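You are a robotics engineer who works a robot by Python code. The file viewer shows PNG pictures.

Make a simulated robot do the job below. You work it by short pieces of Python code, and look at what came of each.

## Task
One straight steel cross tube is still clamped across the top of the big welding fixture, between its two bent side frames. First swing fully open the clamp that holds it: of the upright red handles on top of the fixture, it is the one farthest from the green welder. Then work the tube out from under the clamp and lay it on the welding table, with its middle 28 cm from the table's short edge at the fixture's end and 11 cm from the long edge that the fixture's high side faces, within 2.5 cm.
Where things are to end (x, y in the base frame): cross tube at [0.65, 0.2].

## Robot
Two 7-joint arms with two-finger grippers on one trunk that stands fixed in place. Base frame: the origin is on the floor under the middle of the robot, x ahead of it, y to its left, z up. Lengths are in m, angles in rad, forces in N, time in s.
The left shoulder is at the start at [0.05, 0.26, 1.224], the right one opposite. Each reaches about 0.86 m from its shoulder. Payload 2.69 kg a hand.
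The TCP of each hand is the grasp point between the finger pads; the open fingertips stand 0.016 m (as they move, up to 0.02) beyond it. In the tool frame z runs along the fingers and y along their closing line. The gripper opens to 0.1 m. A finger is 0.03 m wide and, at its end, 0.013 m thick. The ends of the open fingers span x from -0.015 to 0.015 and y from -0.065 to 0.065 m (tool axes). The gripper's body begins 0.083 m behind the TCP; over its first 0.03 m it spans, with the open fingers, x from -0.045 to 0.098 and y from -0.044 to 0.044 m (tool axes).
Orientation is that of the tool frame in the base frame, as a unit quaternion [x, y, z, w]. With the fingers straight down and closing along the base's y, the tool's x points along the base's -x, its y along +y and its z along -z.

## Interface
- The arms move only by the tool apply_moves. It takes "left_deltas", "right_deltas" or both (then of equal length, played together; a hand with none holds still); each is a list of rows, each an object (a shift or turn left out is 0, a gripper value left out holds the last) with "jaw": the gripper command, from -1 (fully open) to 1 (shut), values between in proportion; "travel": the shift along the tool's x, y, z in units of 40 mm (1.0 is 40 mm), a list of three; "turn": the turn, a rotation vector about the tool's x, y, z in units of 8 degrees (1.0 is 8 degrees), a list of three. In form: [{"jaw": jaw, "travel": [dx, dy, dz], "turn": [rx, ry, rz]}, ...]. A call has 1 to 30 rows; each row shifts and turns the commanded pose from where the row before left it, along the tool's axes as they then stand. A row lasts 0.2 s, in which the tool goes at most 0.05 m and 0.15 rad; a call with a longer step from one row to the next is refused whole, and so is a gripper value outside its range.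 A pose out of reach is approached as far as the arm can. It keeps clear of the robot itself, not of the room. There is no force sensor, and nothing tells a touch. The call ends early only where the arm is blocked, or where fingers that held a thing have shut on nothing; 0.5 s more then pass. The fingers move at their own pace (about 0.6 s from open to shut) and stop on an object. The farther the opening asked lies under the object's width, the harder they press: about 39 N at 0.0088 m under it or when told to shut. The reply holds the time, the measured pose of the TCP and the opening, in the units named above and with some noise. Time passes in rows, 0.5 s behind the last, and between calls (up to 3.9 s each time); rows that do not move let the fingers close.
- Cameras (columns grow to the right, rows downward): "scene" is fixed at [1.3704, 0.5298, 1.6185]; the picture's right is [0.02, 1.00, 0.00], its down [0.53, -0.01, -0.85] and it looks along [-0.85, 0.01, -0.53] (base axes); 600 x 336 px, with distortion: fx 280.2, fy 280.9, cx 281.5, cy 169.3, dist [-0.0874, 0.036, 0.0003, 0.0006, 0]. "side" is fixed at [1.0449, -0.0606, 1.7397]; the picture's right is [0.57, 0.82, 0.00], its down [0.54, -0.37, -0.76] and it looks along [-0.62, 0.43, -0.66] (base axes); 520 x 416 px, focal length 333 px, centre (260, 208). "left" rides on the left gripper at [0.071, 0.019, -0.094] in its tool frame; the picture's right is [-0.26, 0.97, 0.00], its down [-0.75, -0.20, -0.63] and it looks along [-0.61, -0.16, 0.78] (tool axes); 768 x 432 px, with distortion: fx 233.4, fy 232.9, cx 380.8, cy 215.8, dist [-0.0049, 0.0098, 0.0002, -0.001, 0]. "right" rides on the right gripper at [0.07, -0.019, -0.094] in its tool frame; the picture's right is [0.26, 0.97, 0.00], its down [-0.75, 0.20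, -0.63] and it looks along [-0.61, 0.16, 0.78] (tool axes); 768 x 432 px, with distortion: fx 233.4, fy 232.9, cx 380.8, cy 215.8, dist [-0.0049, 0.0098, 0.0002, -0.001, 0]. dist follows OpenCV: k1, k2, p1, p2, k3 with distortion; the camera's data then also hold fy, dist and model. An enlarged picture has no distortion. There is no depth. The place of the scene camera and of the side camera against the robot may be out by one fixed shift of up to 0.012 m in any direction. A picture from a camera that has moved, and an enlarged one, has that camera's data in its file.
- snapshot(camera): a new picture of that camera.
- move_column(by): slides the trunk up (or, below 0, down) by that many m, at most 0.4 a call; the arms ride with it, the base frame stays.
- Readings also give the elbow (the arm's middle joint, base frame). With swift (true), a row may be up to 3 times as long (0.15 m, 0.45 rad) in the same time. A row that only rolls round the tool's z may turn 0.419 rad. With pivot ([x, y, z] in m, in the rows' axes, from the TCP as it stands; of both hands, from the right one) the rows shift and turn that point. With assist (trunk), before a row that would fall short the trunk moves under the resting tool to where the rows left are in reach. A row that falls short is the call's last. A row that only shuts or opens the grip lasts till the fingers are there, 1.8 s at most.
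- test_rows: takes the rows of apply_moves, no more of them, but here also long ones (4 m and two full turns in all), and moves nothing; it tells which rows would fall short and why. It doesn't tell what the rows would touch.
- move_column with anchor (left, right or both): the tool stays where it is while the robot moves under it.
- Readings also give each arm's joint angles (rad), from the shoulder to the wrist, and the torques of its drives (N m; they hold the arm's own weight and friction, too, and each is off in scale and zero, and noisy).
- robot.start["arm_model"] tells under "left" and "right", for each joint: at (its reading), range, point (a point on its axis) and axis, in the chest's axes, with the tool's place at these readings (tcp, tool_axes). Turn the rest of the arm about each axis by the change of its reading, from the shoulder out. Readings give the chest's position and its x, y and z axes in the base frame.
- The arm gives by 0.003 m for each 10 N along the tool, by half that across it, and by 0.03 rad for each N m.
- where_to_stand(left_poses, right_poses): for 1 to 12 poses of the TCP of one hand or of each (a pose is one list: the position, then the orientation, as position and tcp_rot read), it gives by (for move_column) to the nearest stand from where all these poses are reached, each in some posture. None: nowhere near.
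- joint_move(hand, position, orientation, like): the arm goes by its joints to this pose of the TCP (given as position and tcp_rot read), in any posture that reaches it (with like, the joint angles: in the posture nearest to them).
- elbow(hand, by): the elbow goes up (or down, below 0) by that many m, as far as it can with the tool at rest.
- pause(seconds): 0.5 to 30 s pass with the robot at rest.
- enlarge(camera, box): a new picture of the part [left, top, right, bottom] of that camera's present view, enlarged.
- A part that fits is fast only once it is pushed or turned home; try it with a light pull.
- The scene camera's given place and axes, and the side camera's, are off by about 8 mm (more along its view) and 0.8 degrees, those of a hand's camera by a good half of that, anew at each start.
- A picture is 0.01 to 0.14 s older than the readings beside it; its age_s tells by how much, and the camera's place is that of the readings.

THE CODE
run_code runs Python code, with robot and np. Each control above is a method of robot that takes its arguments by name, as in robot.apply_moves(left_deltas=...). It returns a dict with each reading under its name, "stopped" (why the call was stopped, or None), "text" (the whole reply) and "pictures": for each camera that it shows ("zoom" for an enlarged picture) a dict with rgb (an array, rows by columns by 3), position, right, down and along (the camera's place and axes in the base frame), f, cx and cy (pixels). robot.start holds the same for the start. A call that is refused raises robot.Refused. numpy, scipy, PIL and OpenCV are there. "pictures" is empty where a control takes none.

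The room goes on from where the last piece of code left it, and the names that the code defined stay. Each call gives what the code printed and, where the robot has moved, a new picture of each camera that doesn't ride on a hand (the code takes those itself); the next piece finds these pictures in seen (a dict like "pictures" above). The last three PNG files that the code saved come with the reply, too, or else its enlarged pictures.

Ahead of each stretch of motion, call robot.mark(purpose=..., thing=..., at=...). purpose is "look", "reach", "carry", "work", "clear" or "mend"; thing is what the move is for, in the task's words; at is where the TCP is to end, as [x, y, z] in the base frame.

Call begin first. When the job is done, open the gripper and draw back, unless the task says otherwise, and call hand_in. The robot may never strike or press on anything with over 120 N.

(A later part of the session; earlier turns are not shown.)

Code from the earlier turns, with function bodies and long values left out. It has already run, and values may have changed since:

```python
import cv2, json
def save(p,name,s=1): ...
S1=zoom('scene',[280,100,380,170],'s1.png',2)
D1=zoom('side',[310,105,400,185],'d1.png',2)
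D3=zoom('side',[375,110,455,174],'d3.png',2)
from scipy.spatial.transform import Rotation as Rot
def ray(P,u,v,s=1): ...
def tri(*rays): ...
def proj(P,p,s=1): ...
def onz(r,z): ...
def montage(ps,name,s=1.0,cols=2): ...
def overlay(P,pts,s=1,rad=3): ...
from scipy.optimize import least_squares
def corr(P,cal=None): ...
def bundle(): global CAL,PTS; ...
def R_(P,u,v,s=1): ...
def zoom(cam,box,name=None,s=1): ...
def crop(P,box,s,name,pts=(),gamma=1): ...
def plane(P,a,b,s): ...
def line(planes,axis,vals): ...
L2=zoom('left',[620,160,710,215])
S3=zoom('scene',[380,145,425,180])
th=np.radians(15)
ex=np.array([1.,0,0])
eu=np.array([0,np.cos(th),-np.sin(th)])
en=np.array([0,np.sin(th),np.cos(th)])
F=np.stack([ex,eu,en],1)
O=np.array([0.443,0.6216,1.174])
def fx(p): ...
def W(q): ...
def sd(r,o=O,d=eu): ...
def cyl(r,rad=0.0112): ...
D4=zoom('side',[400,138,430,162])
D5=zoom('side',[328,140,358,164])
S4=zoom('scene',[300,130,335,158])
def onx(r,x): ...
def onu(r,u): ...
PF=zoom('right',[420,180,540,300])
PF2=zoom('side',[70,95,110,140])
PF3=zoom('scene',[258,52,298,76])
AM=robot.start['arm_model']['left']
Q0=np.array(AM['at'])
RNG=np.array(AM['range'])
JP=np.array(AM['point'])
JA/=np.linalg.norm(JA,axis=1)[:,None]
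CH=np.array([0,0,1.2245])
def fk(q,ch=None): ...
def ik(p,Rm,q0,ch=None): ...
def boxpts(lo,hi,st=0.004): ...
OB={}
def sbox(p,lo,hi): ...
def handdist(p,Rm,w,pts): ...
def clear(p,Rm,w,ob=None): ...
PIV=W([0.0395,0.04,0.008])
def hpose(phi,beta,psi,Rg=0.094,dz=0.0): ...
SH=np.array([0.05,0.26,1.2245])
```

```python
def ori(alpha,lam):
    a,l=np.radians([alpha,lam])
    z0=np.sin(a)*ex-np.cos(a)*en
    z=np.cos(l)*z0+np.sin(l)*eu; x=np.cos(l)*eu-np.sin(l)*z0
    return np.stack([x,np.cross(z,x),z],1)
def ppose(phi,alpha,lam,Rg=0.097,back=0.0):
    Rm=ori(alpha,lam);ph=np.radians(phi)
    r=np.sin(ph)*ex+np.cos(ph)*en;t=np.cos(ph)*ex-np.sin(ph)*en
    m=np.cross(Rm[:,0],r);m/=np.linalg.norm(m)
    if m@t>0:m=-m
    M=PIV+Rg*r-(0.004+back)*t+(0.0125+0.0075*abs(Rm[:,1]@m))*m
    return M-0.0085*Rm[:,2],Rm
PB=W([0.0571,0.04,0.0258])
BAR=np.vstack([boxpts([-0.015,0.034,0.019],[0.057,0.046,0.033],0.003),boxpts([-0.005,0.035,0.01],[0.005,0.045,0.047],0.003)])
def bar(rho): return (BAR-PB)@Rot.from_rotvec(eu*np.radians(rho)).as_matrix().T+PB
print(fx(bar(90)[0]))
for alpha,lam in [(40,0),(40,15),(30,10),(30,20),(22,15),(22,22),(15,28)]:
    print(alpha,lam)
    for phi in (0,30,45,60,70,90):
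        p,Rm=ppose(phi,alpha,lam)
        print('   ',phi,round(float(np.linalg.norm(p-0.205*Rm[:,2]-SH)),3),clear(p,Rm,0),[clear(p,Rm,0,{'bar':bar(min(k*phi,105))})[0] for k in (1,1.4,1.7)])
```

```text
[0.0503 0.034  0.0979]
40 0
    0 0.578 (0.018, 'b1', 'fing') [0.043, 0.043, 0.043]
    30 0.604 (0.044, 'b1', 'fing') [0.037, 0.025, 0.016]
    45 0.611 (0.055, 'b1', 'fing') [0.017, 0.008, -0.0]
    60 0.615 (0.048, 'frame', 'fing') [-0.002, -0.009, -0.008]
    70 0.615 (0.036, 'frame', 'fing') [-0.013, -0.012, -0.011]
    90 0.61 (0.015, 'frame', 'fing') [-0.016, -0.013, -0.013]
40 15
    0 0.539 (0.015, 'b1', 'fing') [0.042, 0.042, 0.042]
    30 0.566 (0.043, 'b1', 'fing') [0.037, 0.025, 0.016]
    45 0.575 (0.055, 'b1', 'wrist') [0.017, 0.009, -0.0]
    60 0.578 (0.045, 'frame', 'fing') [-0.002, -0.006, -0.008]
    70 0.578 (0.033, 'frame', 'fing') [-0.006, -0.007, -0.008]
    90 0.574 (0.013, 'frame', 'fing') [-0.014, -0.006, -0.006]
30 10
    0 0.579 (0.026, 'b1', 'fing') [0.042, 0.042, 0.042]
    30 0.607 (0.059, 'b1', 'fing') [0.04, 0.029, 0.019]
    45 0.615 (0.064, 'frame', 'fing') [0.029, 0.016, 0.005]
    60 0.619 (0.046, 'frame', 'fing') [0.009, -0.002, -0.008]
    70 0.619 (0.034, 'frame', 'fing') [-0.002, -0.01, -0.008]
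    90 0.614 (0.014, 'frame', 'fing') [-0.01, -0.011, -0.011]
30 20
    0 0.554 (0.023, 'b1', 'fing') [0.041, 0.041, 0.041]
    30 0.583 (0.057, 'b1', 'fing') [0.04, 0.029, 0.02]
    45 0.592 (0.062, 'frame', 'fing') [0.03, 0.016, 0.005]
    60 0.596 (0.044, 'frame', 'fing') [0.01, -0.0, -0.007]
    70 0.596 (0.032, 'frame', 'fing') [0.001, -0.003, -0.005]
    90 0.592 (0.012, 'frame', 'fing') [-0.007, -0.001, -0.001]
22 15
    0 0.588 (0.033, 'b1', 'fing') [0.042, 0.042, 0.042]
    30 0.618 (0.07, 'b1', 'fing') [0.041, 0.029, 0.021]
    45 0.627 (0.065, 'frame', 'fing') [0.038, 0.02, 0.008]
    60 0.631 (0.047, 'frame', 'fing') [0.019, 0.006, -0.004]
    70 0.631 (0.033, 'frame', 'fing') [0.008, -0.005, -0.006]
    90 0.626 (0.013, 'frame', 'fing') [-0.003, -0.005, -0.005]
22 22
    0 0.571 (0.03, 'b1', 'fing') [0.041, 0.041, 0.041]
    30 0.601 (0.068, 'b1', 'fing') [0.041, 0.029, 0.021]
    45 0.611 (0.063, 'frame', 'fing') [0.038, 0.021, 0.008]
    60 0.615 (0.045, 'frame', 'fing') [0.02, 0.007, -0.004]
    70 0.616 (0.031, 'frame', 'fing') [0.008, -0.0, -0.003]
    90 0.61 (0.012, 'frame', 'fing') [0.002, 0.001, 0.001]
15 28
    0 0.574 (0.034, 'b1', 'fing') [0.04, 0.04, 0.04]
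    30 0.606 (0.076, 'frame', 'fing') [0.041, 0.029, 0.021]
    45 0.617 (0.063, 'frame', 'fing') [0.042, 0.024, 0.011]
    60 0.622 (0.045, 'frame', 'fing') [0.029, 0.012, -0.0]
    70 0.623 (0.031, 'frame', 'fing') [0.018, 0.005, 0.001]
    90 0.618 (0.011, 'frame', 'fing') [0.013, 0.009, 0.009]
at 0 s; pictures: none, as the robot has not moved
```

```python
FLIP=np.diag([-1.,-1,1])
def wd(p,Rm): return round(float(np.linalg.norm(p-0.205*Rm[:,2]-SH)),3)
print('side grasp cam down')
for beta in (0,10,20):
  for psi in (10,20,28):
    print(beta,psi)
    q=Q0
    for phi in (0,30,60,75,90):
        p,Rm=hpose(phi,beta,psi,Rg=0.098,dz=0.003);Rm=Rm@FLIP
        q,e=ik(p,Rm,q)
        print('   ',phi,wd(p,Rm),clear(p,Rm,0.05 if phi==0 else 0.016),[clear(p,Rm,0.016,{'bar':bar(min(k*phi,105))})[0] for k in (1,1.4,1.7)],q.round(2),round(e,2))
print('pinch')
def pinch(phi,alpha,front,Rg=0.1,dz=0.0):
    ph,a=np.radians([phi,alpha]);r=np.sin(ph)*ex+np.cos(ph)*en
    z=np.sin(a)*ex-np.cos(a)*en;y=-eu if front else eu
    return PIV+Rg*r+dz*z,np.stack([np.cross(y,z),y,z],1)
for front,als in ((0,(25,30,33,33,33)),(1,(55,40,33,33,33))):
    q=Q0
    for phi,al in zip((0,30,60,75,90),als):
        p,Rm=pinch(phi,al,front,dz=-0.008);q,e=ik(p,Rm,q)
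        print('   ',front,phi,wd(p,Rm),clear(p,Rm,0.04 if phi==0 else 0.01),[clear(p,Rm,0.01,{'bar':bar(min(k*phi,105))}) for k in (1,1.4,1.7)],q.round(2),round(e,2))
```

```text
side grasp cam down
0 10
    0 0.513 (0.037, 'b1', 'body') [0.043, 0.043, 0.043] [ 1.68 -0.23  1.34  1.66  1.57  0.66  3.  ] 4.41
    30 0.565 (0.043, 'frame', 'body') [0.042, 0.03, 0.021] [1.34 0.01 0.82 1.3  1.57 1.16 3.  ] 2.58
    60 0.596 (0.002, 'frame', 'fing') [0.049, 0.026, 0.009] [1.31 0.09 0.73 0.95 1.38 1.27 2.95] 0.0
    75 0.603 (-0.009, 'frame', 'fing') [0.052, 0.026, 0.026] [1.27 0.09 0.71 0.9  1.34 1.27 2.79] 0.0
    90 0.603 (-0.002, 'frame', 'fing') [0.056, 0.047, 0.047] [1.22 0.08 0.71 0.89 1.31 1.26 2.61] 0.0
0 20
    0 0.53 (0.038, 'b1', 'body') [0.041, 0.041, 0.041] [ 1.69 -0.16  1.26  1.59  1.57  0.92  3.  ] 4.81
    30 0.592 (0.056, 'frame', 'body') [0.04, 0.028, 0.02] [1.41 0.07 0.79 1.2  1.57 1.34 3.  ] 3.44
    60 0.63 (-0.002, 'b2', 'body') [0.046, 0.026, 0.008] [1.36 0.23 0.5  0.75 1.57 1.53 3.  ] 0.94
    75 0.638 (-0.012, 'frame', 'fing') [0.049, 0.026, 0.026] [1.39 0.26 0.45 0.53 1.51 1.56 2.97] 0.0
    90 0.638 (-0.002, 'frame', 'fing') [0.052, 0.047, 0.047] [1.32 0.25 0.42 0.52 1.47 1.55 2.79] 0.0
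0 28
    0 0.545 (0.039, 'b1', 'body') [0.038, 0.038, 0.038] [ 1.7  -0.1   1.21  1.52  1.57  1.1   3.  ] 5.17
    30 0.615 (0.061, 'b2', 'wrist') [0.038, 0.026, 0.018] [1.46 0.12 0.78 1.11 1.57 1.47 3.  ] 4.26
    60 0.657 (-0.011, 'b2', 'wrist') [0.044, 0.025, 0.008] [1.42 0.26 0.5  0.66 1.57 1.63 3.  ] 2.41
    75 0.666 (-0.013, 'frame', 'fing') [0.046, 0.026, 0.026] [1.44 0.31 0.37 0.4  1.57 1.67 3.  ] 1.56
    90 0.666 (-0.01, 'b2', 'wrist') [0.05, 0.046, 0.046] [1.5  0.34 0.27 0.12 1.55 1.68 3.  ] 1.06
10 10
    0 0.485 (0.02, 'b1', 'body') [0.044, 0.044, 0.044] [ 1.74 -0.23  1.4   1.64  1.57  0.63  3.  ] 1.29
    30 0.545 (0.037, 'b1', 'body') [0.042, 0.03, 0.022] [ 1.44 -0.03  0.95  1.28  1.53  1.1   3.  ] 0.01
    60 0.588 (0.009, 'frame', 'fing') [0.048, 0.025, 0.008] [1.42 0.03 0.91 1.01 1.38 1.21 2.8 ] 0.0
    75 0.602 (-0.005, 'frame', 'fing') [0.052, 0.025, 0.025] [1.39 0.05 0.9  0.91 1.32 1.25 2.67] 0.0
    90 0.608 (-0.007, 'frame', 'fing') [0.057, 0.046, 0.046] [1.35 0.05 0.89 0.85 1.26 1.27 2.52] 0.0
10 20
    0 0.504 (0.02, 'b1', 'body') [0.042, 0.042, 0.042] [ 1.74 -0.16  1.31  1.57  1.57  0.89  3.  ] 1.71
    30 0.574 (0.045, 'b1', 'body') [0.041, 0.03, 0.021] [1.48 0.06 0.88 1.16 1.57 1.32 3.  ] 0.9
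    60 0.623 (0.004, 'b2', 'body') [0.047, 0.026, 0.009] [1.49 0.17 0.79 0.72 1.4  1.46 2.94] 0.0
    75 0.637 (-0.007, 'frame', 'fing') [0.049, 0.026, 0.026] [1.48 0.21 0.76 0.55 1.34 1.51 2.86] 0.0
    90 0.643 (-0.009, 'b2', 'wrist') [0.053, 0.047, 0.047] [1.44 0.22 0.73 0.44 1.29 1.54 2.73] 0.0
10 28
    0 0.522 (0.02, 'b1', 'body') [0.04, 0.04, 0.04] [ 1.75 -0.1   1.26  1.5   1.57  1.08  3.  ] 2.1
    30 0.599 (0.053, 'b1', 'body') [0.04, 0.028, 0.02] [1.53 0.12 0.87 1.06 1.57 1.45 3.  ] 1.77
    60 0.651 (-0.005, 'b2', 'body') [0.044, 0.026, 0.008] [1.53 0.28 0.6  0.53 1.57 1.63 3.  ] 0.99
    75 0.665 (-0.013, 'b2', 'wrist') [0.047, 0.026, 0.026] [1.58 0.34 0.48 0.23 1.57 1.67 3.  ] 1.03
    90 0.67 (-0.017, 'b2', 'wrist') [0.051, 0.048, 0.048] [1.55 0.34 0.39 0.12 1.56 1.69 2.89] 1.35
20 10
    0 0.462 (-0.0, 'b1', 'body') [0.045, 0.045, 0.045] [ 1.73 -0.22  1.37  1.69  1.83  0.69  2.76] 0.0
    30 0.53 (0.02, 'b1', 'body') [0.042, 0.03, 0.022] [ 1.66 -0.12  1.26  1.36  1.48  0.91  2.77] 0.0
    60 0.585 (0.019, 'frame', 'fing') [0.045, 0.024, 0.006] [ 1.6  -0.02  1.2   1.03  1.25  1.11  2.67] 0.0
    75 0.604 (-0.001, 'frame', 'fing') [0.048, 0.023, 0.023] [1.56 0.02 1.18 0.89 1.16 1.2  2.59] 0.0
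    90 0.617 (-0.008, 'frame', 'fing') [0.053, 0.04, 0.04] [1.52 0.05 1.17 0.77 1.08 1.27 2.49] 0.0
20 20
    0 0.483 (-0.0, 'b1', 'body') [0.044, 0.044, 0.044] [ 1.76 -0.15  1.32  1.59  1.7   0.91  2.86] 0.0
    30 0.561 (0.03, 'b1', 'body') [0.042, 0.031, 0.022] [ 1.69 -0.03  1.21  1.19  1.39  1.14  2.88] 0.0
    60 0.62 (0.014, 'b2', 'wrist') [0.047, 0.026, 0.008] [1.63 0.11 1.14 0.75 1.19 1.36 2.83] 0.0
    75 0.639 (-0.003, 'b2', 'wrist') [0.05, 0.026, 0.026] [1.61 0.19 1.11 0.51 1.11 1.47 2.78] 0.0
    90 0.651 (-0.016, 'b2', 'wrist') [0.054, 0.047, 0.047] [1.61 0.3  1.06 0.2  1.05 1.59 2.76] 0.0
20 28
    0 0.503 (-0.0, 'b1', 'body') [0.042, 0.042, 0.042] [ 1.8  -0.09  1.31  1.5   1.62  1.07  2.92] 0.0
    30 0.587 (0.039, 'b1', 'body') [0.042, 0.03, 0.021] [1.73 0.06 1.19 1.02 1.34 1.31 2.97] 0.0
    60 0.648 (0.007, 'b2', 'body') [0.045, 0.027, 0.009] [1.67 0.33 0.76 0.34 1.51 1.64 3.  ] 0.04
    75 0.667 (-0.012, 'b2', 'wrist') [0.047, 0.027, 0.027] [1.68 0.38 0.66 0.12 1.51 1.68 2.96] 1.1
    90 0.678 (-0.024, 'b2', 'wrist') [0.051, 0.048, 0.048] [1.6  0.35 0.57 0.12 1.51 1.7  2.79] 1.85
pinch
    0 0 0.632 (0.048, 'b1', 'body') [(0.053, 'bar', 'fing'), (0.053, 'bar', 'fing'), (0.053, 'bar', 'fing')] [2.19 0.56 1.64 0.62 1.45 1.82 2.1 ] 0.0
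    0 30 0.639 (0.026, 'b1', 'body') [(0.052, 'bar', 'fing'), (0.044, 'bar', 'fing'), (0.035, 'bar', 'fing')] [2.13 0.58 1.72 0.51 1.53 1.71 2.19] 0.0
    0 60 0.635 (0.029, 'b1', 'body') [(0.008, 'bar', 'body'), (0.013, 'bar', 'body'), (0.009, 'bar', 'fing')] [2.05 0.54 1.78 0.57 1.59 1.6  2.17] 0.0
    0 75 0.631 (0.013, 'frame', 'fing') [(-0.016, 'bar', 'body'), (0.001, 'bar', 'body'), (0.001, 'bar', 'body')] [2.01 0.51 1.81 0.62 1.61 1.57 2.14] 0.0
    0 90 0.624 (0.005, 'frame', 'fing') [(-0.021, 'bar', 'body'), (-0.02, 'bar', 'body'), (-0.02, 'bar', 'body')] [1.98 0.47 1.83 0.71 1.62 1.53 2.08] 0.0
    1 0 0.551 (0.022, 'b1', 'body') [(0.055, 'bar', 'fing'), (0.055, 'bar', 'fing'), (0.055, 'bar', 'fing')] [ 2.14  0.37  1.58  1.25  1.96  1.73 -1.41] 0.0
    1 30 0.611 (0.06, 'b1', 'body') [(0.052, 'bar', 'fing'), (0.041, 'bar', 'fing'), (0.032, 'bar', 'fing')] [ 2.06  0.46  1.55  0.83  1.86  1.72 -1.12] 0.0
    1 60 0.635 (0.033, 'frame', 'fing') [(0.02, 'bar', 'body'), (0.014, 'bar', 'body'), (0.009, 'bar', 'fing')] [ 1.97  0.53  1.57  0.57  1.85  1.68 -0.96] 0.0
    1 75 0.631 (0.013, 'frame', 'fing') [(-0.003, 'bar', 'body'), (0.001, 'bar', 'body'), (0.001, 'bar', 'body')] [ 1.92  0.5   1.6   0.62  1.86  1.65 -0.99] 0.0
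    1 90 0.624 (0.005, 'frame', 'fing') [(-0.02, 'bar', 'body'), (-0.02, 'bar', 'body'), (-0.02, 'bar', 'body')] [ 1.88  0.46  1.62  0.71  1.88  1.63 -1.04] 0.0
at 0 s; pictures: none, as the robot has not moved
```

```python
def tipc(w):
    y=w/2+0.0075; return y,np.sqrt(0.0887**2-(y-0.033)**2)-0.077
def fpose(phi,alpha,lam,w,Rg=0.098,back=0.0):
    Rm=ori(alpha,lam);ph=np.radians(phi)
    r=np.sin(ph)*ex+np.cos(ph)*en;t=np.cos(ph)*ex-np.sin(ph)*en
    m=np.cross(Rm[:,0],r);m/=np.linalg.norm(m)
    if m@t>0:m=-m
    C=PIV+Rg*r-(0.004+back)*t+0.0125*m
    y,z=tipc(w); sg=-np.sign(Rm[:,1]@ex)
    return C-z*Rm[:,2]-sg*y*Rm[:,1],Rm
HND=np.array([W([0.040+0.009*np.cos(a)*k,0.04+0.0058*np.sin(a)*k,n]) for n,k in [(v,1) for v in np.arange(0.074,0.117,0.003)]+[(0.119,.9),(0.122,.7),(0.125,.2)] for a in np.linspace(0,2*np.pi,16,endpoint=False)])
def hnd(phi): return (HND-PIV)@Rot.from_rotvec(eu*np.radians(phi)).as_matrix().T+PIV
for w,al,lam in [(0.036,(35,30,25,20,20,20),25),(0.036,(35,30,22,15,15,15),32),(0.036,(35,30,20,12,12,12),38)]:
    print(w,al,lam);q=Q0
    for phi,alpha in zip((0,30,45,60,70,90),al):
        p,Rm=fpose(phi,alpha,lam,w);q,e=ik(p,Rm,q)
        print('   ',phi,wd(p,Rm),clear(p,Rm,w),[clear(p,Rm,w,{'bar':bar(min(k*phi,100))})[0] for k in (1,1.4,1.7)],clear(p,Rm,w,{'h':hnd(phi)}),q.round(2))
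```

```text
0.036 (35, 30, 25, 20, 20, 20) 25
    0 0.554 (0.043, 'b1', 'fing') [0.048, 0.048, 0.048] (-0.001, 'h', 'fing') [2.12 0.16 1.48 1.23 1.57 1.44 0.34]
    30 0.596 (0.076, 'frame', 'fing') [0.051, 0.04, 0.031] (-0.001, 'h', 'fing') [2.06 0.23 1.48 0.95 1.54 1.46 0.53]
    45 0.619 (0.064, 'frame', 'fing') [0.051, 0.033, 0.02] (-0.0, 'h', 'fing') [2.02 0.29 1.47 0.76 1.5  1.49 0.64]
    60 0.637 (0.047, 'frame', 'fing') [0.042, 0.024, 0.011] (0.0, 'h', 'fing') [1.98 0.37 1.47 0.54 1.48 1.53 0.75]
    70 0.638 (0.034, 'frame', 'fing') [0.032, 0.014, 0.013] (0.0, 'h', 'fing') [1.95 0.36 1.48 0.53 1.49 1.5  0.77]
    90 0.632 (0.012, 'frame', 'fing') [0.017, 0.01, 0.01] (-0.001, 'h', 'fing') [1.89 0.31 1.51 0.61 1.51 1.45 0.74]
0.036 (35, 30, 22, 15, 15, 15) 32
    0 0.539 (0.042, 'b1', 'fing') [0.047, 0.047, 0.047] (-0.001, 'h', 'fing') [2.06 0.08 1.42 1.32 1.6  1.38 0.34]
    30 0.582 (0.075, 'frame', 'fing') [0.052, 0.04, 0.031] (-0.001, 'h', 'fing') [2.   0.14 1.41 1.05 1.56 1.39 0.52]
    45 0.613 (0.063, 'frame', 'fing') [0.052, 0.035, 0.021] (-0.0, 'h', 'fing') [1.96 0.22 1.39 0.81 1.49 1.45 0.64]
    60 0.637 (0.046, 'frame', 'fing') [0.049, 0.027, 0.013] (0.0, 'h', 'fing') [1.93 0.32 1.38 0.55 1.45 1.52 0.76]
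    70 0.637 (0.032, 'frame', 'fing') [0.039, 0.02, 0.019] (0.001, 'h', 'fing') [1.9  0.31 1.39 0.54 1.46 1.5  0.78]
    90 0.632 (0.011, 'frame', 'fing') [0.027, 0.02, 0.02] (-0.001, 'h', 'fing') [1.84 0.27 1.41 0.61 1.48 1.45 0.77]
0.036 (35, 30, 20, 12, 12, 12) 38
    0 0.528 (0.043, 'b1', 'fing') [0.047, 0.047, 0.047] (-0.001, 'h', 'fing') [1.99 0.03 1.37 1.38 1.63 1.32 0.36]
    30 0.572 (0.074, 'frame', 'fing') [0.052, 0.04, 0.032] (-0.001, 'h', 'fing') [1.95 0.08 1.36 1.12 1.57 1.33 0.54]
    45 0.607 (0.062, 'frame', 'fing') [0.052, 0.036, 0.022] (-0.0, 'h', 'fing') [1.91 0.17 1.33 0.86 1.48 1.42 0.64]
    60 0.633 (0.045, 'frame', 'fing') [0.053, 0.03, 0.015] (0.0, 'h', 'fing') [1.88 0.26 1.31 0.6  1.43 1.49 0.75]
    70 0.634 (0.032, 'frame', 'fing') [0.045, 0.024, 0.022] (0.001, 'h', 'fing') [1.85 0.25 1.32 0.59 1.44 1.47 0.77]
    90 0.629 (0.009, 'frame', 'fing') [0.034, 0.027, 0.027] (-0.001, 'h', 'fing') [1.79 0.21 1.34 0.65 1.46 1.43 0.77]
at 0 s; pictures: none, as the robot has not moved
```

```python
CMD=[np.array([0.1391,0.5278,1.3690]),np.diag([-1.,1,-1])]
def jaw(w): return float(np.clip(1-2*w/0.1,-1,1))
def rows_for(poses,jaws=None,start=None):
    p,Rm=start or CMD;rows=[]
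    for i,(p2,R2) in enumerate(poses):
        row={'travel':[float(v) for v in Rm.T@(p2-p)/0.04],'turn':[float(v) for v in Rot.from_matrix(Rm.T@R2).as_rotvec()/np.radians(8)]}
        if jaws is not None:
            j=jaws[i] if hasattr(jaws,'__len__') else jaws
            if j is not None: row['jaw']=float(j)
        rows.append(row);p,Rm=p2,R2
    return rows
def stats(rows): return len(rows),'max step',round(max(np.linalg.norm(r['travel']) for r in rows)*.04,4),round(max(np.linalg.norm(r['turn']) for r in rows)*np.radians(8),3)
def meas(r): return np.array(r['left_position']),Rot.from_quat(r['left_tcp_rot']).as_matrix()
LOG=[]
def rep(r):
    p,Rm=meas(r)
    print('t',r['time_s'],'stopped',r['stopped'],'pos',p,'err mm',((p-CMD[0])*1000).round(1),'rot err',Rot.from_matrix(CMD[1].T@Rm).as_rotvec().round(3),'w',r['left_grip_width'])
    print('  q',r['left_joint angles'],'tau',r['left_joint torques'],'elbow',r['left_elbow'],'chest',r['chest position'])
def go(poses,jaws=None):
    global CMD,LAST
    r=robot.apply_moves(left_deltas=rows_for(poses,jaws));CMD=[poses[-1][0].copy(),poses[-1][1].copy()];LAST=r;LOG.append(r);rep(r)
    if r['stopped']: print(r['text'])
    return r
def ease(n,a=0.25,b=0.25):
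    t=(np.arange(n)+.5)/n;v=np.minimum(1,np.minimum(t/a if a else 1,(1-t)/b if b else 1))*np.ones(n);return np.cumsum(v)/v.sum()
def bez(cp,s):
    cp=[np.array(c,float) for c in cp]
    while len(cp)>1: cp=[a*(1-s)+b*s for a,b in zip(cp,cp[1:])]
    return cp[0]
def slerp(A,B,s): return A@Rot.from_rotvec(Rot.from_matrix(A.T@B).as_rotvec()*s).as_matrix()
def path(cp,RA,RB,n,a=.25,b=.25): return [(bez(cp,s),slerp(RA,RB,s)) for s in ease(n,a,b)]
WF=0.04
pG,RG=fpose(0,30,25,WF,Rg=0.096,back=0.005)
pPre=pG+0.045*en-0.004*ex
print(pG,pPre,[clear(pG+s*(pPre-pG),RG,WF,{'h':hnd(0)})[0] for s in np.linspace(0,1,6)])
P1=path([CMD[0],(CMD[0]+pPre)/2+[0.05,0.03,0.05],pPre],CMD[1],RG,16,.2,.25)
print([clear(*p,0.1)[0] for p in P1]); rows=rows_for(P1,np.linspace(-1,jaw(WF),16));print(stats(rows))
print(robot.test_rows(left_deltas=rows)['text'])
arc=[fpose(ph,np.interp(ph,[0,30,60],[30,28,22]),25,WF,Rg=0.096) for ph in range(0,91,10)]
print(robot.test_rows(left_deltas=rows_for(P1+[(pG,RG)]+arc))['text'])
```

```text
[0.4799 0.6856 1.2881] [0.4759 0.6973 1.3316] [0.003, 0.004, 0.005, 0.01, 0.016, 0.024]
[0.189, 0.175, 0.153, 0.133, 0.117, 0.103, 0.091, 0.08, 0.07, 0.056, 0.045, 0.036, 0.034, 0.037, 0.04, 0.042]
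(16, 'max step', np.float64(0.037), np.float64(0.118))
every row is in reach
every row is in reach
at 0 s; pictures: scene, side
```

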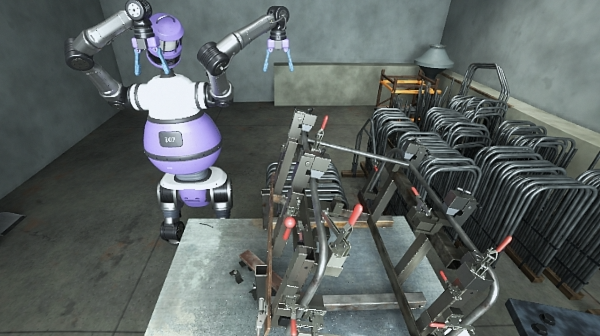

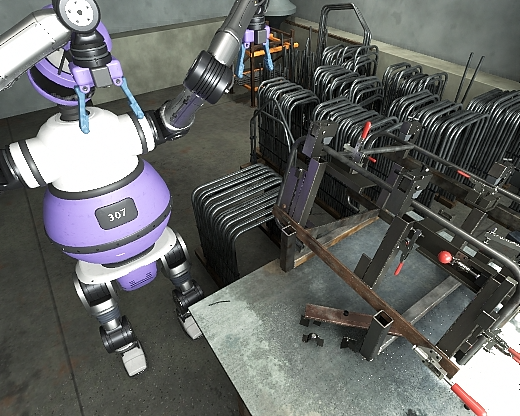

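```python
P1=path([CMD[0],CMD[0]+[0.13,0.06,0.03],pPre+0.06*en-0.05*ex-0.02*eu,pPre],CMD[1],RG,16,.2,.25)
ws=np.interp(range(16),[0,11],[0.1,WF])
c=[clear(*p,min(0.1,w+0.015),{'h':hnd(0),**OB})[0] for p,w in zip(P1,ws)];print(c,stats(rows_for(P1)))
assert min(c)>0.015
robot.mark(purpose='reach',thing='red clamp handle',at=pG.tolist())
r=go(P1,[jaw(w) for w in ws])
def snap(cam):
    P=robot.snapshot(camera=cam)['pictures'][cam];P['cam']=cam;return P
def tippts(r):
    p,Rm=meas(r);y,z=tipc(r['left_grip_width']);return [p+Rm@[a*0.0075,b*y,z] for a in(1,-1) for b in (1,-1)]
H1=snap('left');crop(H1,[0,0,768,432],1.6,'a.png',[PTS['htip'],W([0.0404,0.0403,0.0742]),PTS['tbar'],PTS['bcorner'],W([0,0.2235,0]),W([0,0.1,0])]+tippts(r))
A=zoom('side',[320,80,420,160]);crop(A,[0,0,520,416],2,'b.png',tippts(r))
B=zoom('scene',[290,85,370,145]);crop(B,[0,0,600,332],2,'c.png',tippts(r))
```

```text
[0.189, 0.177, 0.157, 0.138, 0.123, 0.109, 0.097, 0.089, 0.075, 0.066, 0.059, 0.06, 0.047, 0.034, 0.026, 0.023] (16, 'max step', np.float64(0.0373), np.float64(0.118))
t 3.5 stopped None pos [0.4755 0.6963 1.3321] err mm [-0.4 -1.   0.5] rot err [ 0.005  0.001 -0.003] w 0.0398
  q [2.327, 0.248, 1.644, 0.986, 1.197, 1.408, 0.482] tau [12.61, -7.1, -3.98, -3.65, 0.54, -0.55, 0.1] elbow [0.2796, 0.3588, 1.439] chest [-0.0004, -0.0013, 1.2246]
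at 4 s; pictures: scene, side, a.png, b.png, c.png
```

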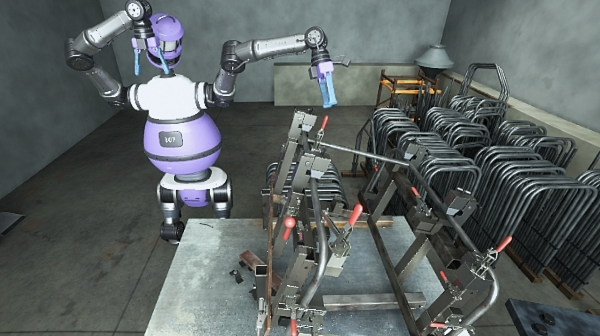

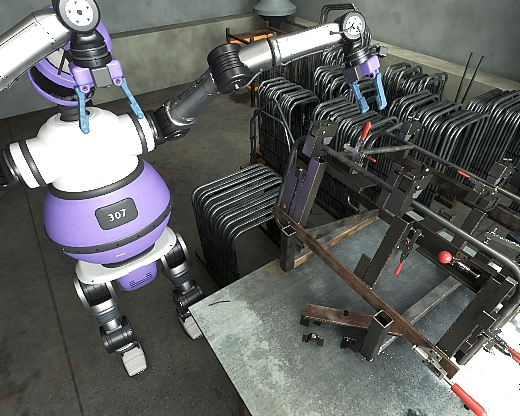

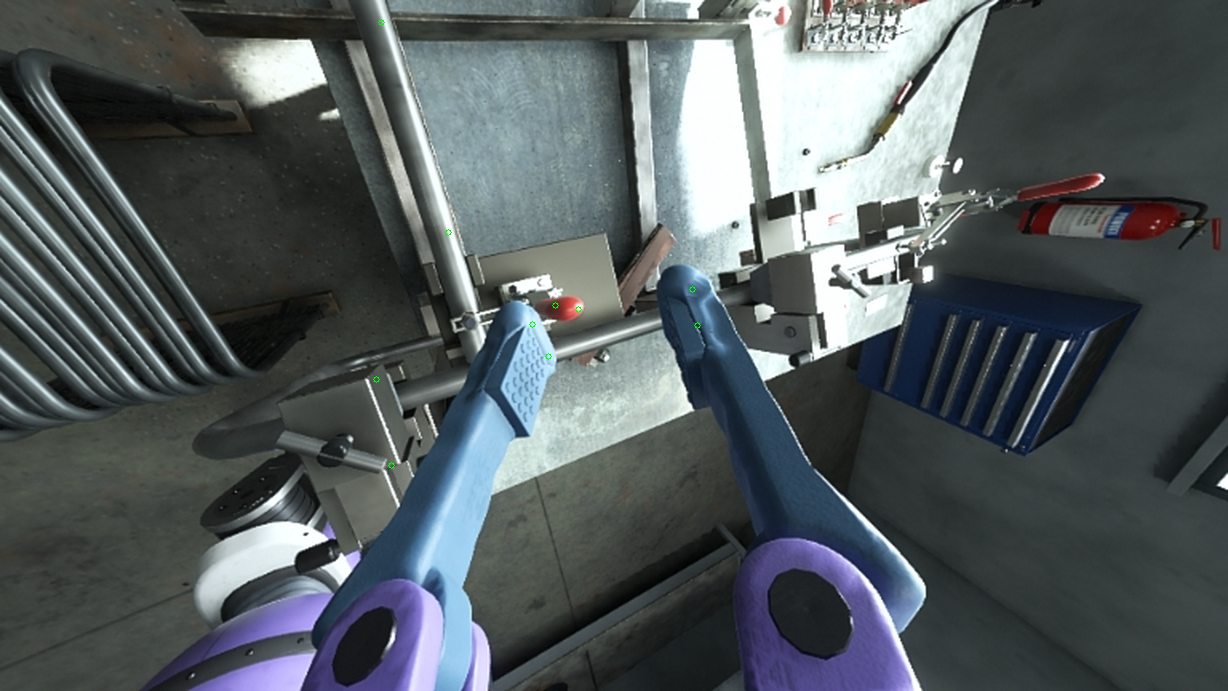

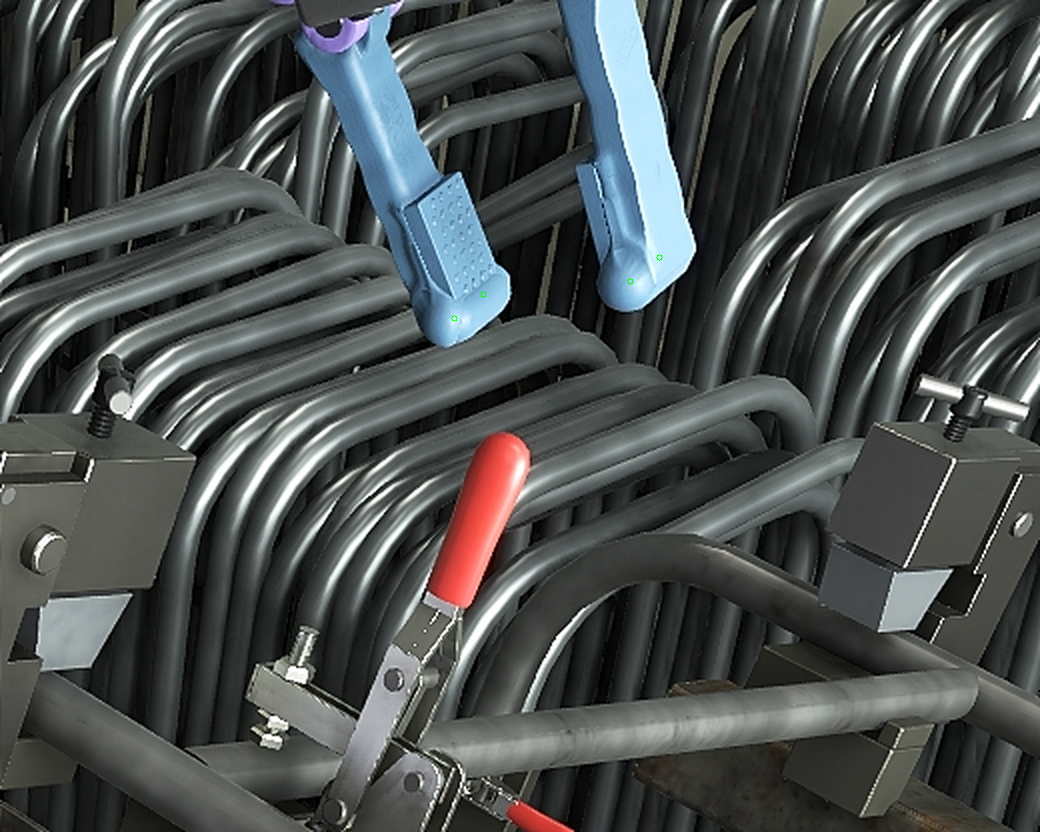

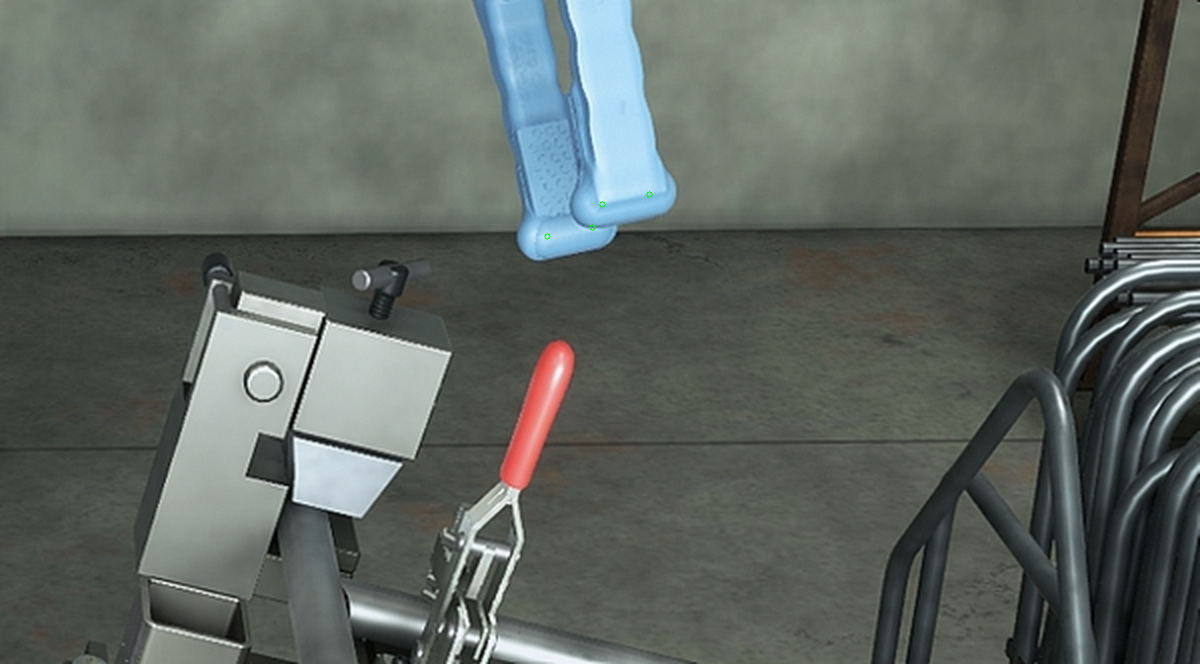

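```python
def ap(ph,back=0.0): return fpose(ph,np.interp(ph,[0,30,60],[30,28,22]),25,WF,Rg=0.096,back=back)
HZ1=zoom('left',[160,130,460,330])
robot.mark(purpose='work',thing='red clamp handle',at=ap(45)[0].tolist())
P2=path([CMD[0],pG],RG,RG,5,.3,.3)+[ap(ph) for ph in (0,3,6,10,14,19,24,29,34,39,43,45)]
r=go(P2)
def look_clamp(r,ph):
    global A,B
    pts=tippts(r)+[PIV+0.109*(np.sin(a)*ex+np.cos(a)*en) for a in np.radians([ph-10,ph,ph+10])]
    A=zoom('side',[330,110,410,180]);crop(A,[0,0,520,416],2,'b.png',pts,gamma=.8)
    B=zoom('scene',[295,110,355,160]);crop(B,[0,0,600,332],2,'c.png',pts)
look_clamp(r,45)
```

```text
t 7.2 stopped None pos [0.5599 0.6792 1.2707] err mm [-0.1  0.6  0.3] rot err [-0.002  0.001 -0.003] w 0.0396
  q [2.129, 0.293, 1.714, 0.754, 1.23, 1.384, 0.661] tau [15.63, -5.58, -3.6, -2.48, 0.39, -0.58, 0.02] elbow [0.3164, 0.3741, 1.3875] chest [-0.0003, -0.0014, 1.2246]
at 7 s; pictures: scene, side, b.png, c.png
```

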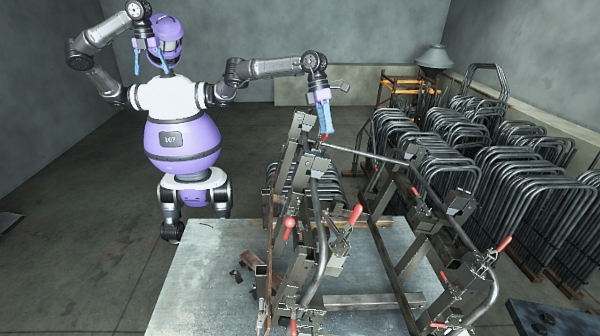

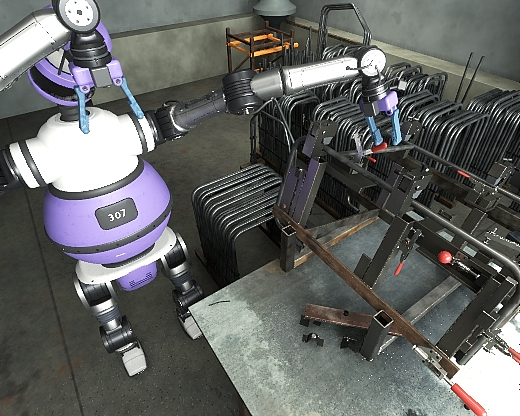

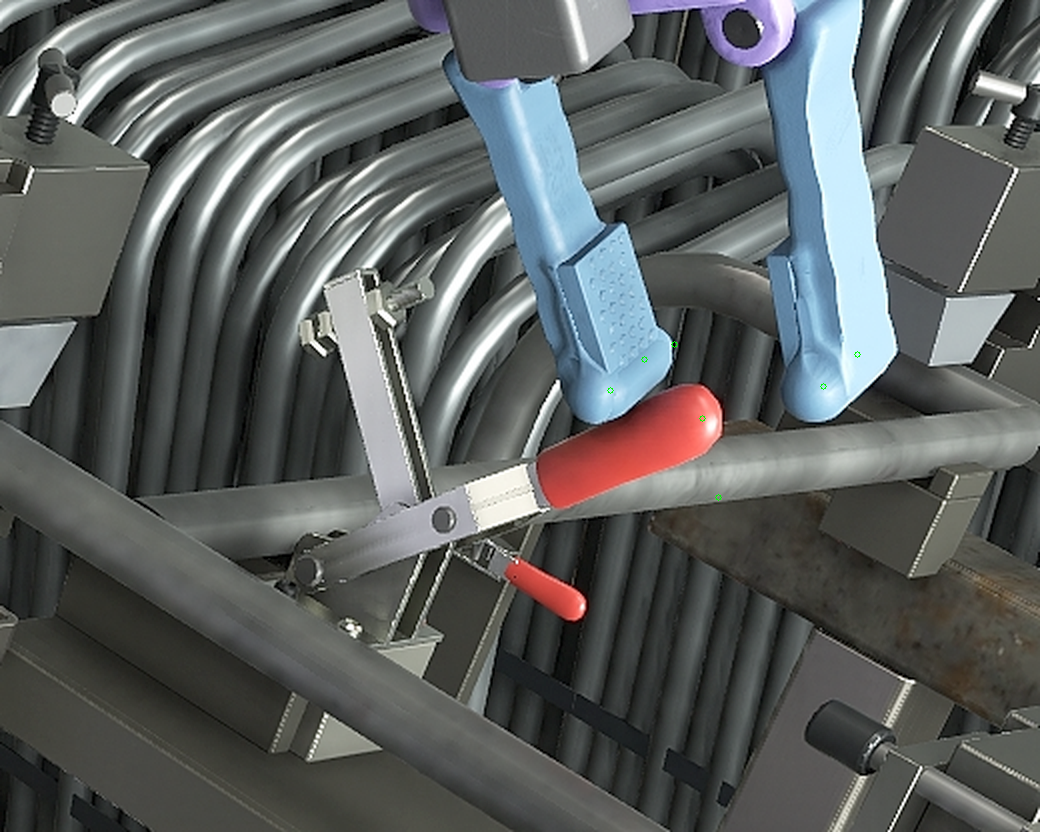

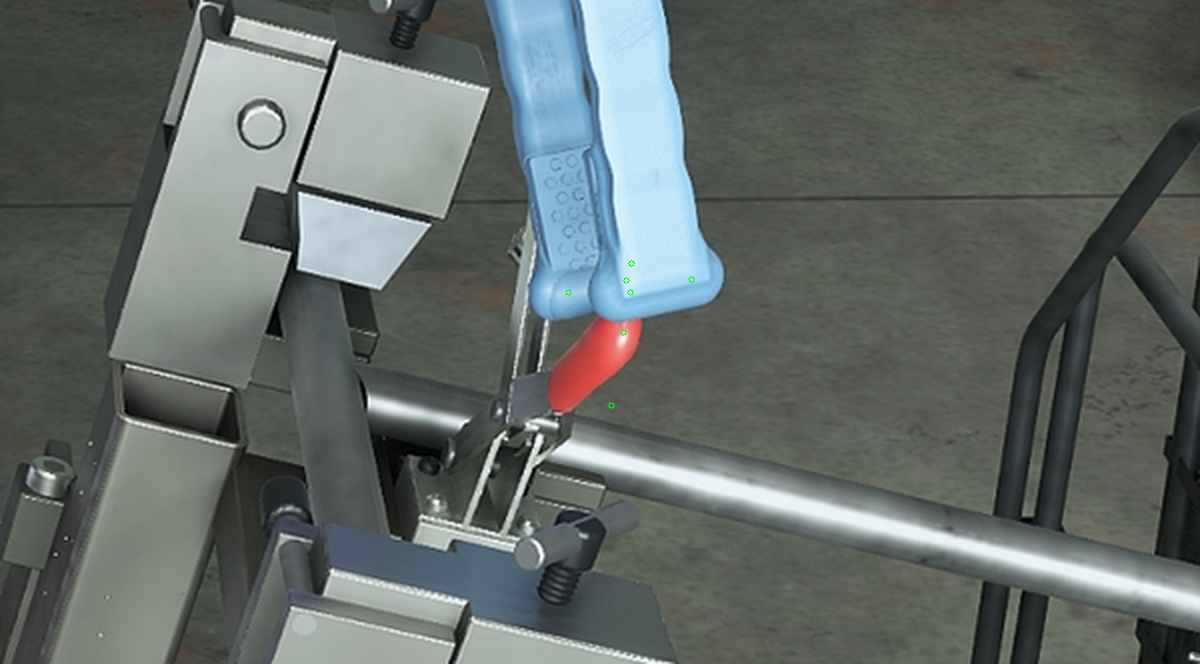

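```python
a=onu(R_(A,326,290,2),0.035);b=onu(R_(A,381,505,2),0.035);print('bar',np.degrees(np.arctan2(a[2]-b[2],b[0]-a[0])))
def hang(A):
    im=A['rgb'].astype(int);m=((im[...,0]>im[...,1]+60)&(im[...,0]>130)).astype(np.uint8)
    n,lab,st,cen=cv2.connectedComponentsWithStats(m);k=1+np.argmax(st[1:,4])
    q=onu(R_(A,*(cen[k]+.5)),0.04)-fx(PIV);return round(np.degrees(np.arctan2(q[0],q[2])),1),round(np.hypot(q[0],q[2]),4),st[k,4]
print(hang(D1),hang(A))
robot.mark(purpose='work',thing='red clamp handle',at=ap(55)[0].tolist())
r=go([ap(ph) for ph in (48,51,53,55)])
look_clamp(r,55);print(hang(A))
```

```text
bar 46.89234139178752
(np.float64(0.6), np.float64(0.0899), np.int32(1974)) (np.float64(46.1), np.float64(0.0909), np.int32(2305))
t 8.3 stopped None pos [0.5748 0.6761 1.261 ] err mm [1.2 0.7 2. ] rot err [ 0.003  0.002 -0.005] w 0.04
  q [2.087, 0.326, 1.716, 0.646, 1.218, 1.41, 0.728] tau [16.47, -5.55, -3.63, -2.48, 0.24, -0.44, 0.1] elbow [0.3177, 0.385, 1.3724] chest [-0.0003, -0.0013, 1.2246]
(np.float64(55.6), np.float64(0.0919), np.int32(2055))
at 8 s; pictures: scene, side, b.png, c.png
```

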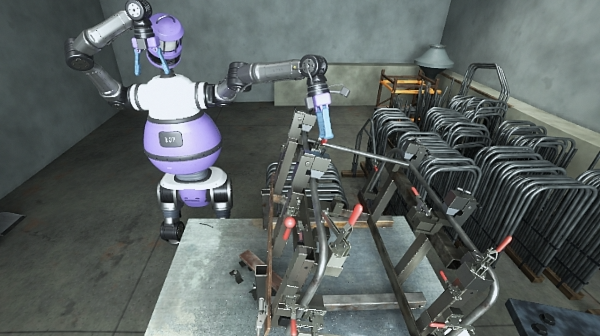

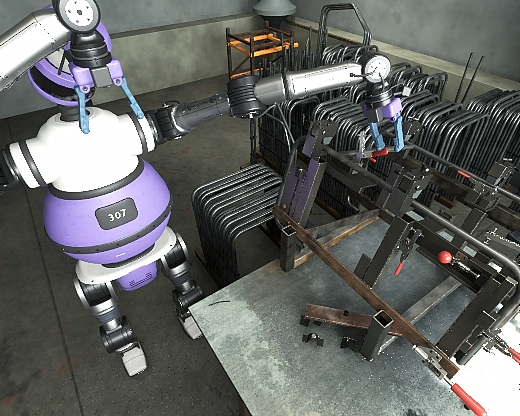

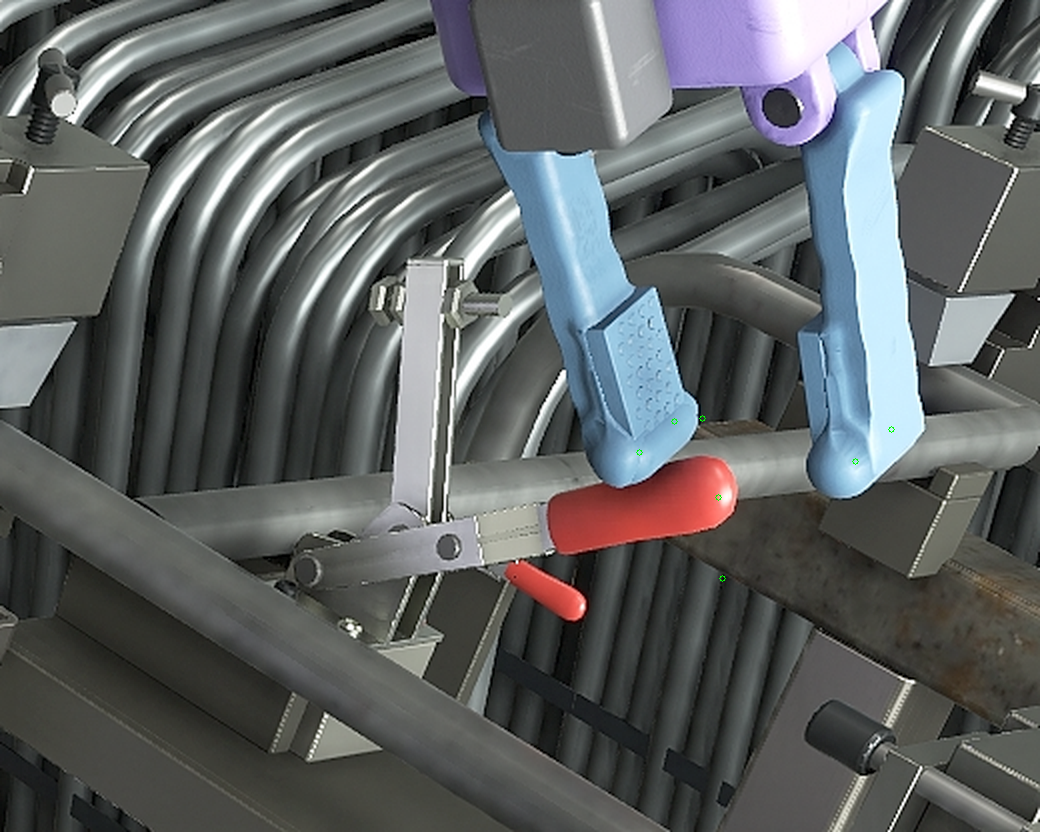

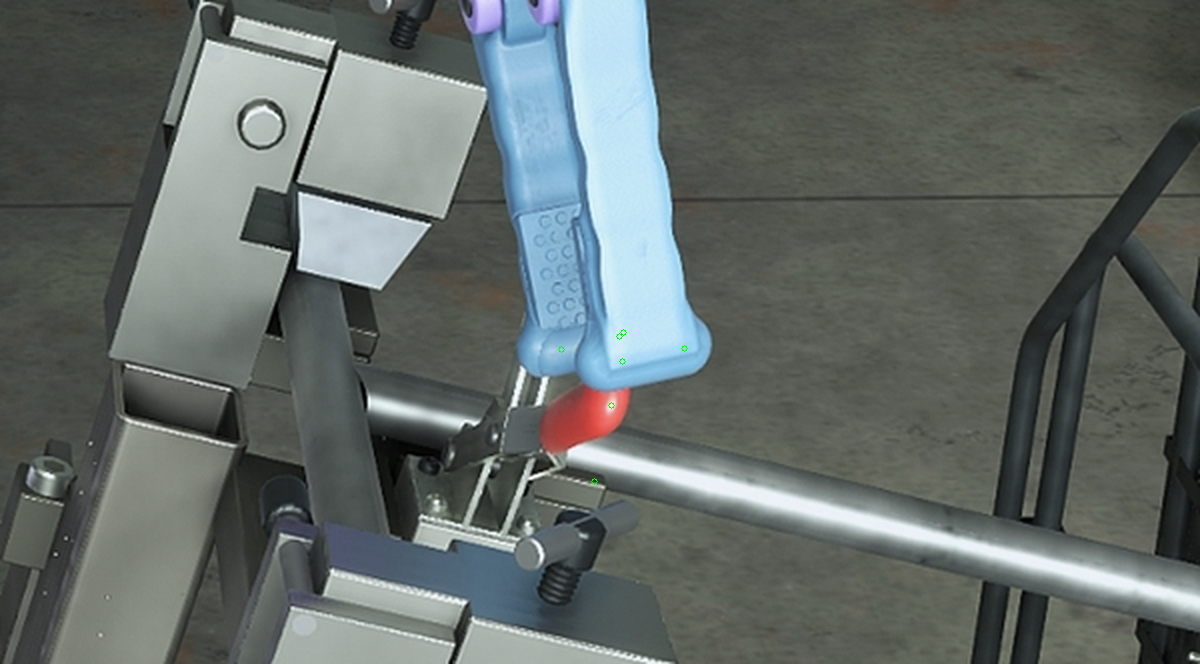

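```python
robot.mark(purpose='work',thing='red clamp handle',at=ap(61)[0].tolist())
r=go([ap(ph) for ph in (57.5,59.5,61)])
look_clamp(r,61);print(hang(A))
```

```text
t 9.4 stopped None pos [0.5816 0.6743 1.2498] err mm [ 1.   1.1 -1.4] rot err [ 0.006 -0.001 -0.002] w 0.04
  q [2.063, 0.344, 1.719, 0.595, 1.218, 1.419, 0.75] tau [16.66, -5.46, -2.9, -2.34, 0.31, -0.55, 0.03] elbow [0.3175, 0.3914, 1.3638] chest [-0.0002, -0.0011, 1.2246]
(np.float64(62.6), np.float64(0.0962), np.int32(1613))
at 9 s; pictures: scene, side, b.png, c.png
```

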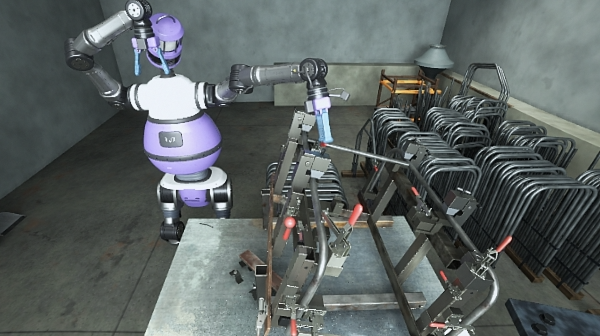

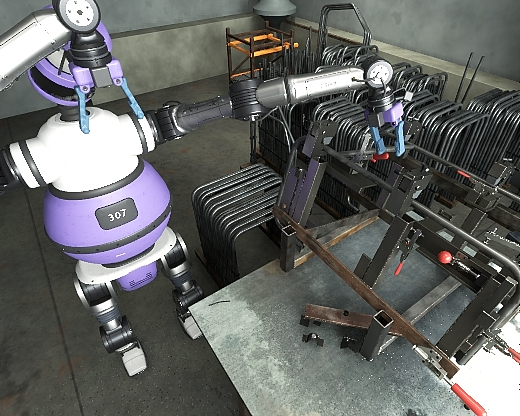

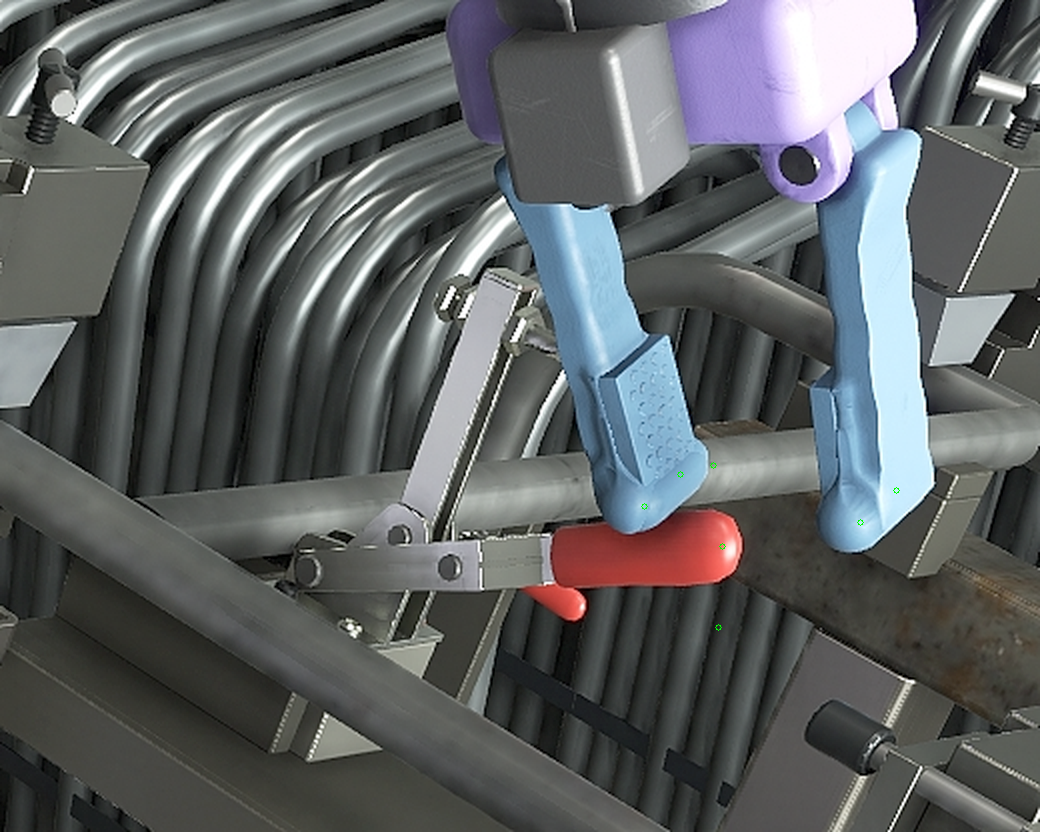

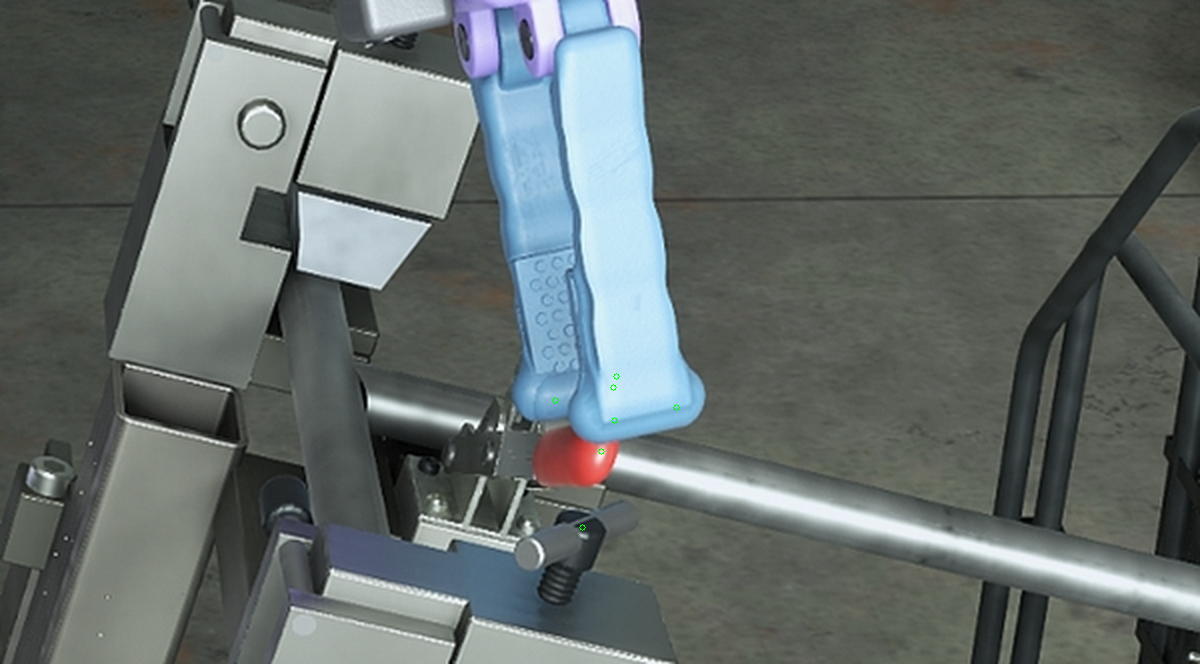

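```python
a=onu(R_(A,485,272,2),0.035);b=onu(R_(A,403,500,2),0.035);print('bar',np.degrees(np.arctan2(a[2]-b[2],b[0]-a[0])),a)
def ap2(ph): return fpose(ph,22,np.interp(ph,[61,70],[25,28]),WF,Rg=np.interp(ph,[61,70],[0.096,0.101]))
for ph,rho in ((61,90),(66,105),(70,116),(75,128)): print(ph,clear(*ap2(ph),WF,{'bar':bar(rho)}),clear(*ap2(ph),WF),wd(*ap2(ph)))
A61=A
robot.mark(purpose='work',thing='red clamp handle',at=ap2(66)[0].tolist())
r=go([ap2(ph) for ph in (63,64.7,66)])
look_clamp(r,66);print(hang(A))
```

```text
bar 87.64240570217673 [0.0499 0.035  0.0931]
61 (0.017, 'bar', 'fing') (0.045, 'frame', 'fing') 0.632
66 (0.01, 'bar', 'fing') (0.039, 'frame', 'fing') 0.631
70 (0.008, 'bar', 'fing') (0.034, 'frame', 'fing') 0.63
75 (0.003, 'bar', 'fing') (0.027, 'frame', 'fing') 0.63
t 10.3 stopped None pos [0.5829 0.6724 1.2503] err mm [-5.3  1.4  4.8] rot err [ 0.006  0.002 -0.001] w 0.0404
  q [2.049, 0.321, 1.71, 0.614, 1.213, 1.395, 0.757] tau [11.79, -5.92, -0.03, -3.23, 1.72, -0.37, 0.24] elbow [0.3243, 0.3835, 1.3638] chest [-0.0013, -0.0006, 1.2243]
(np.float64(62.6), np.float64(0.0971), np.int32(1549))
at 10 s; pictures: scene, side, b.png, c.png
```

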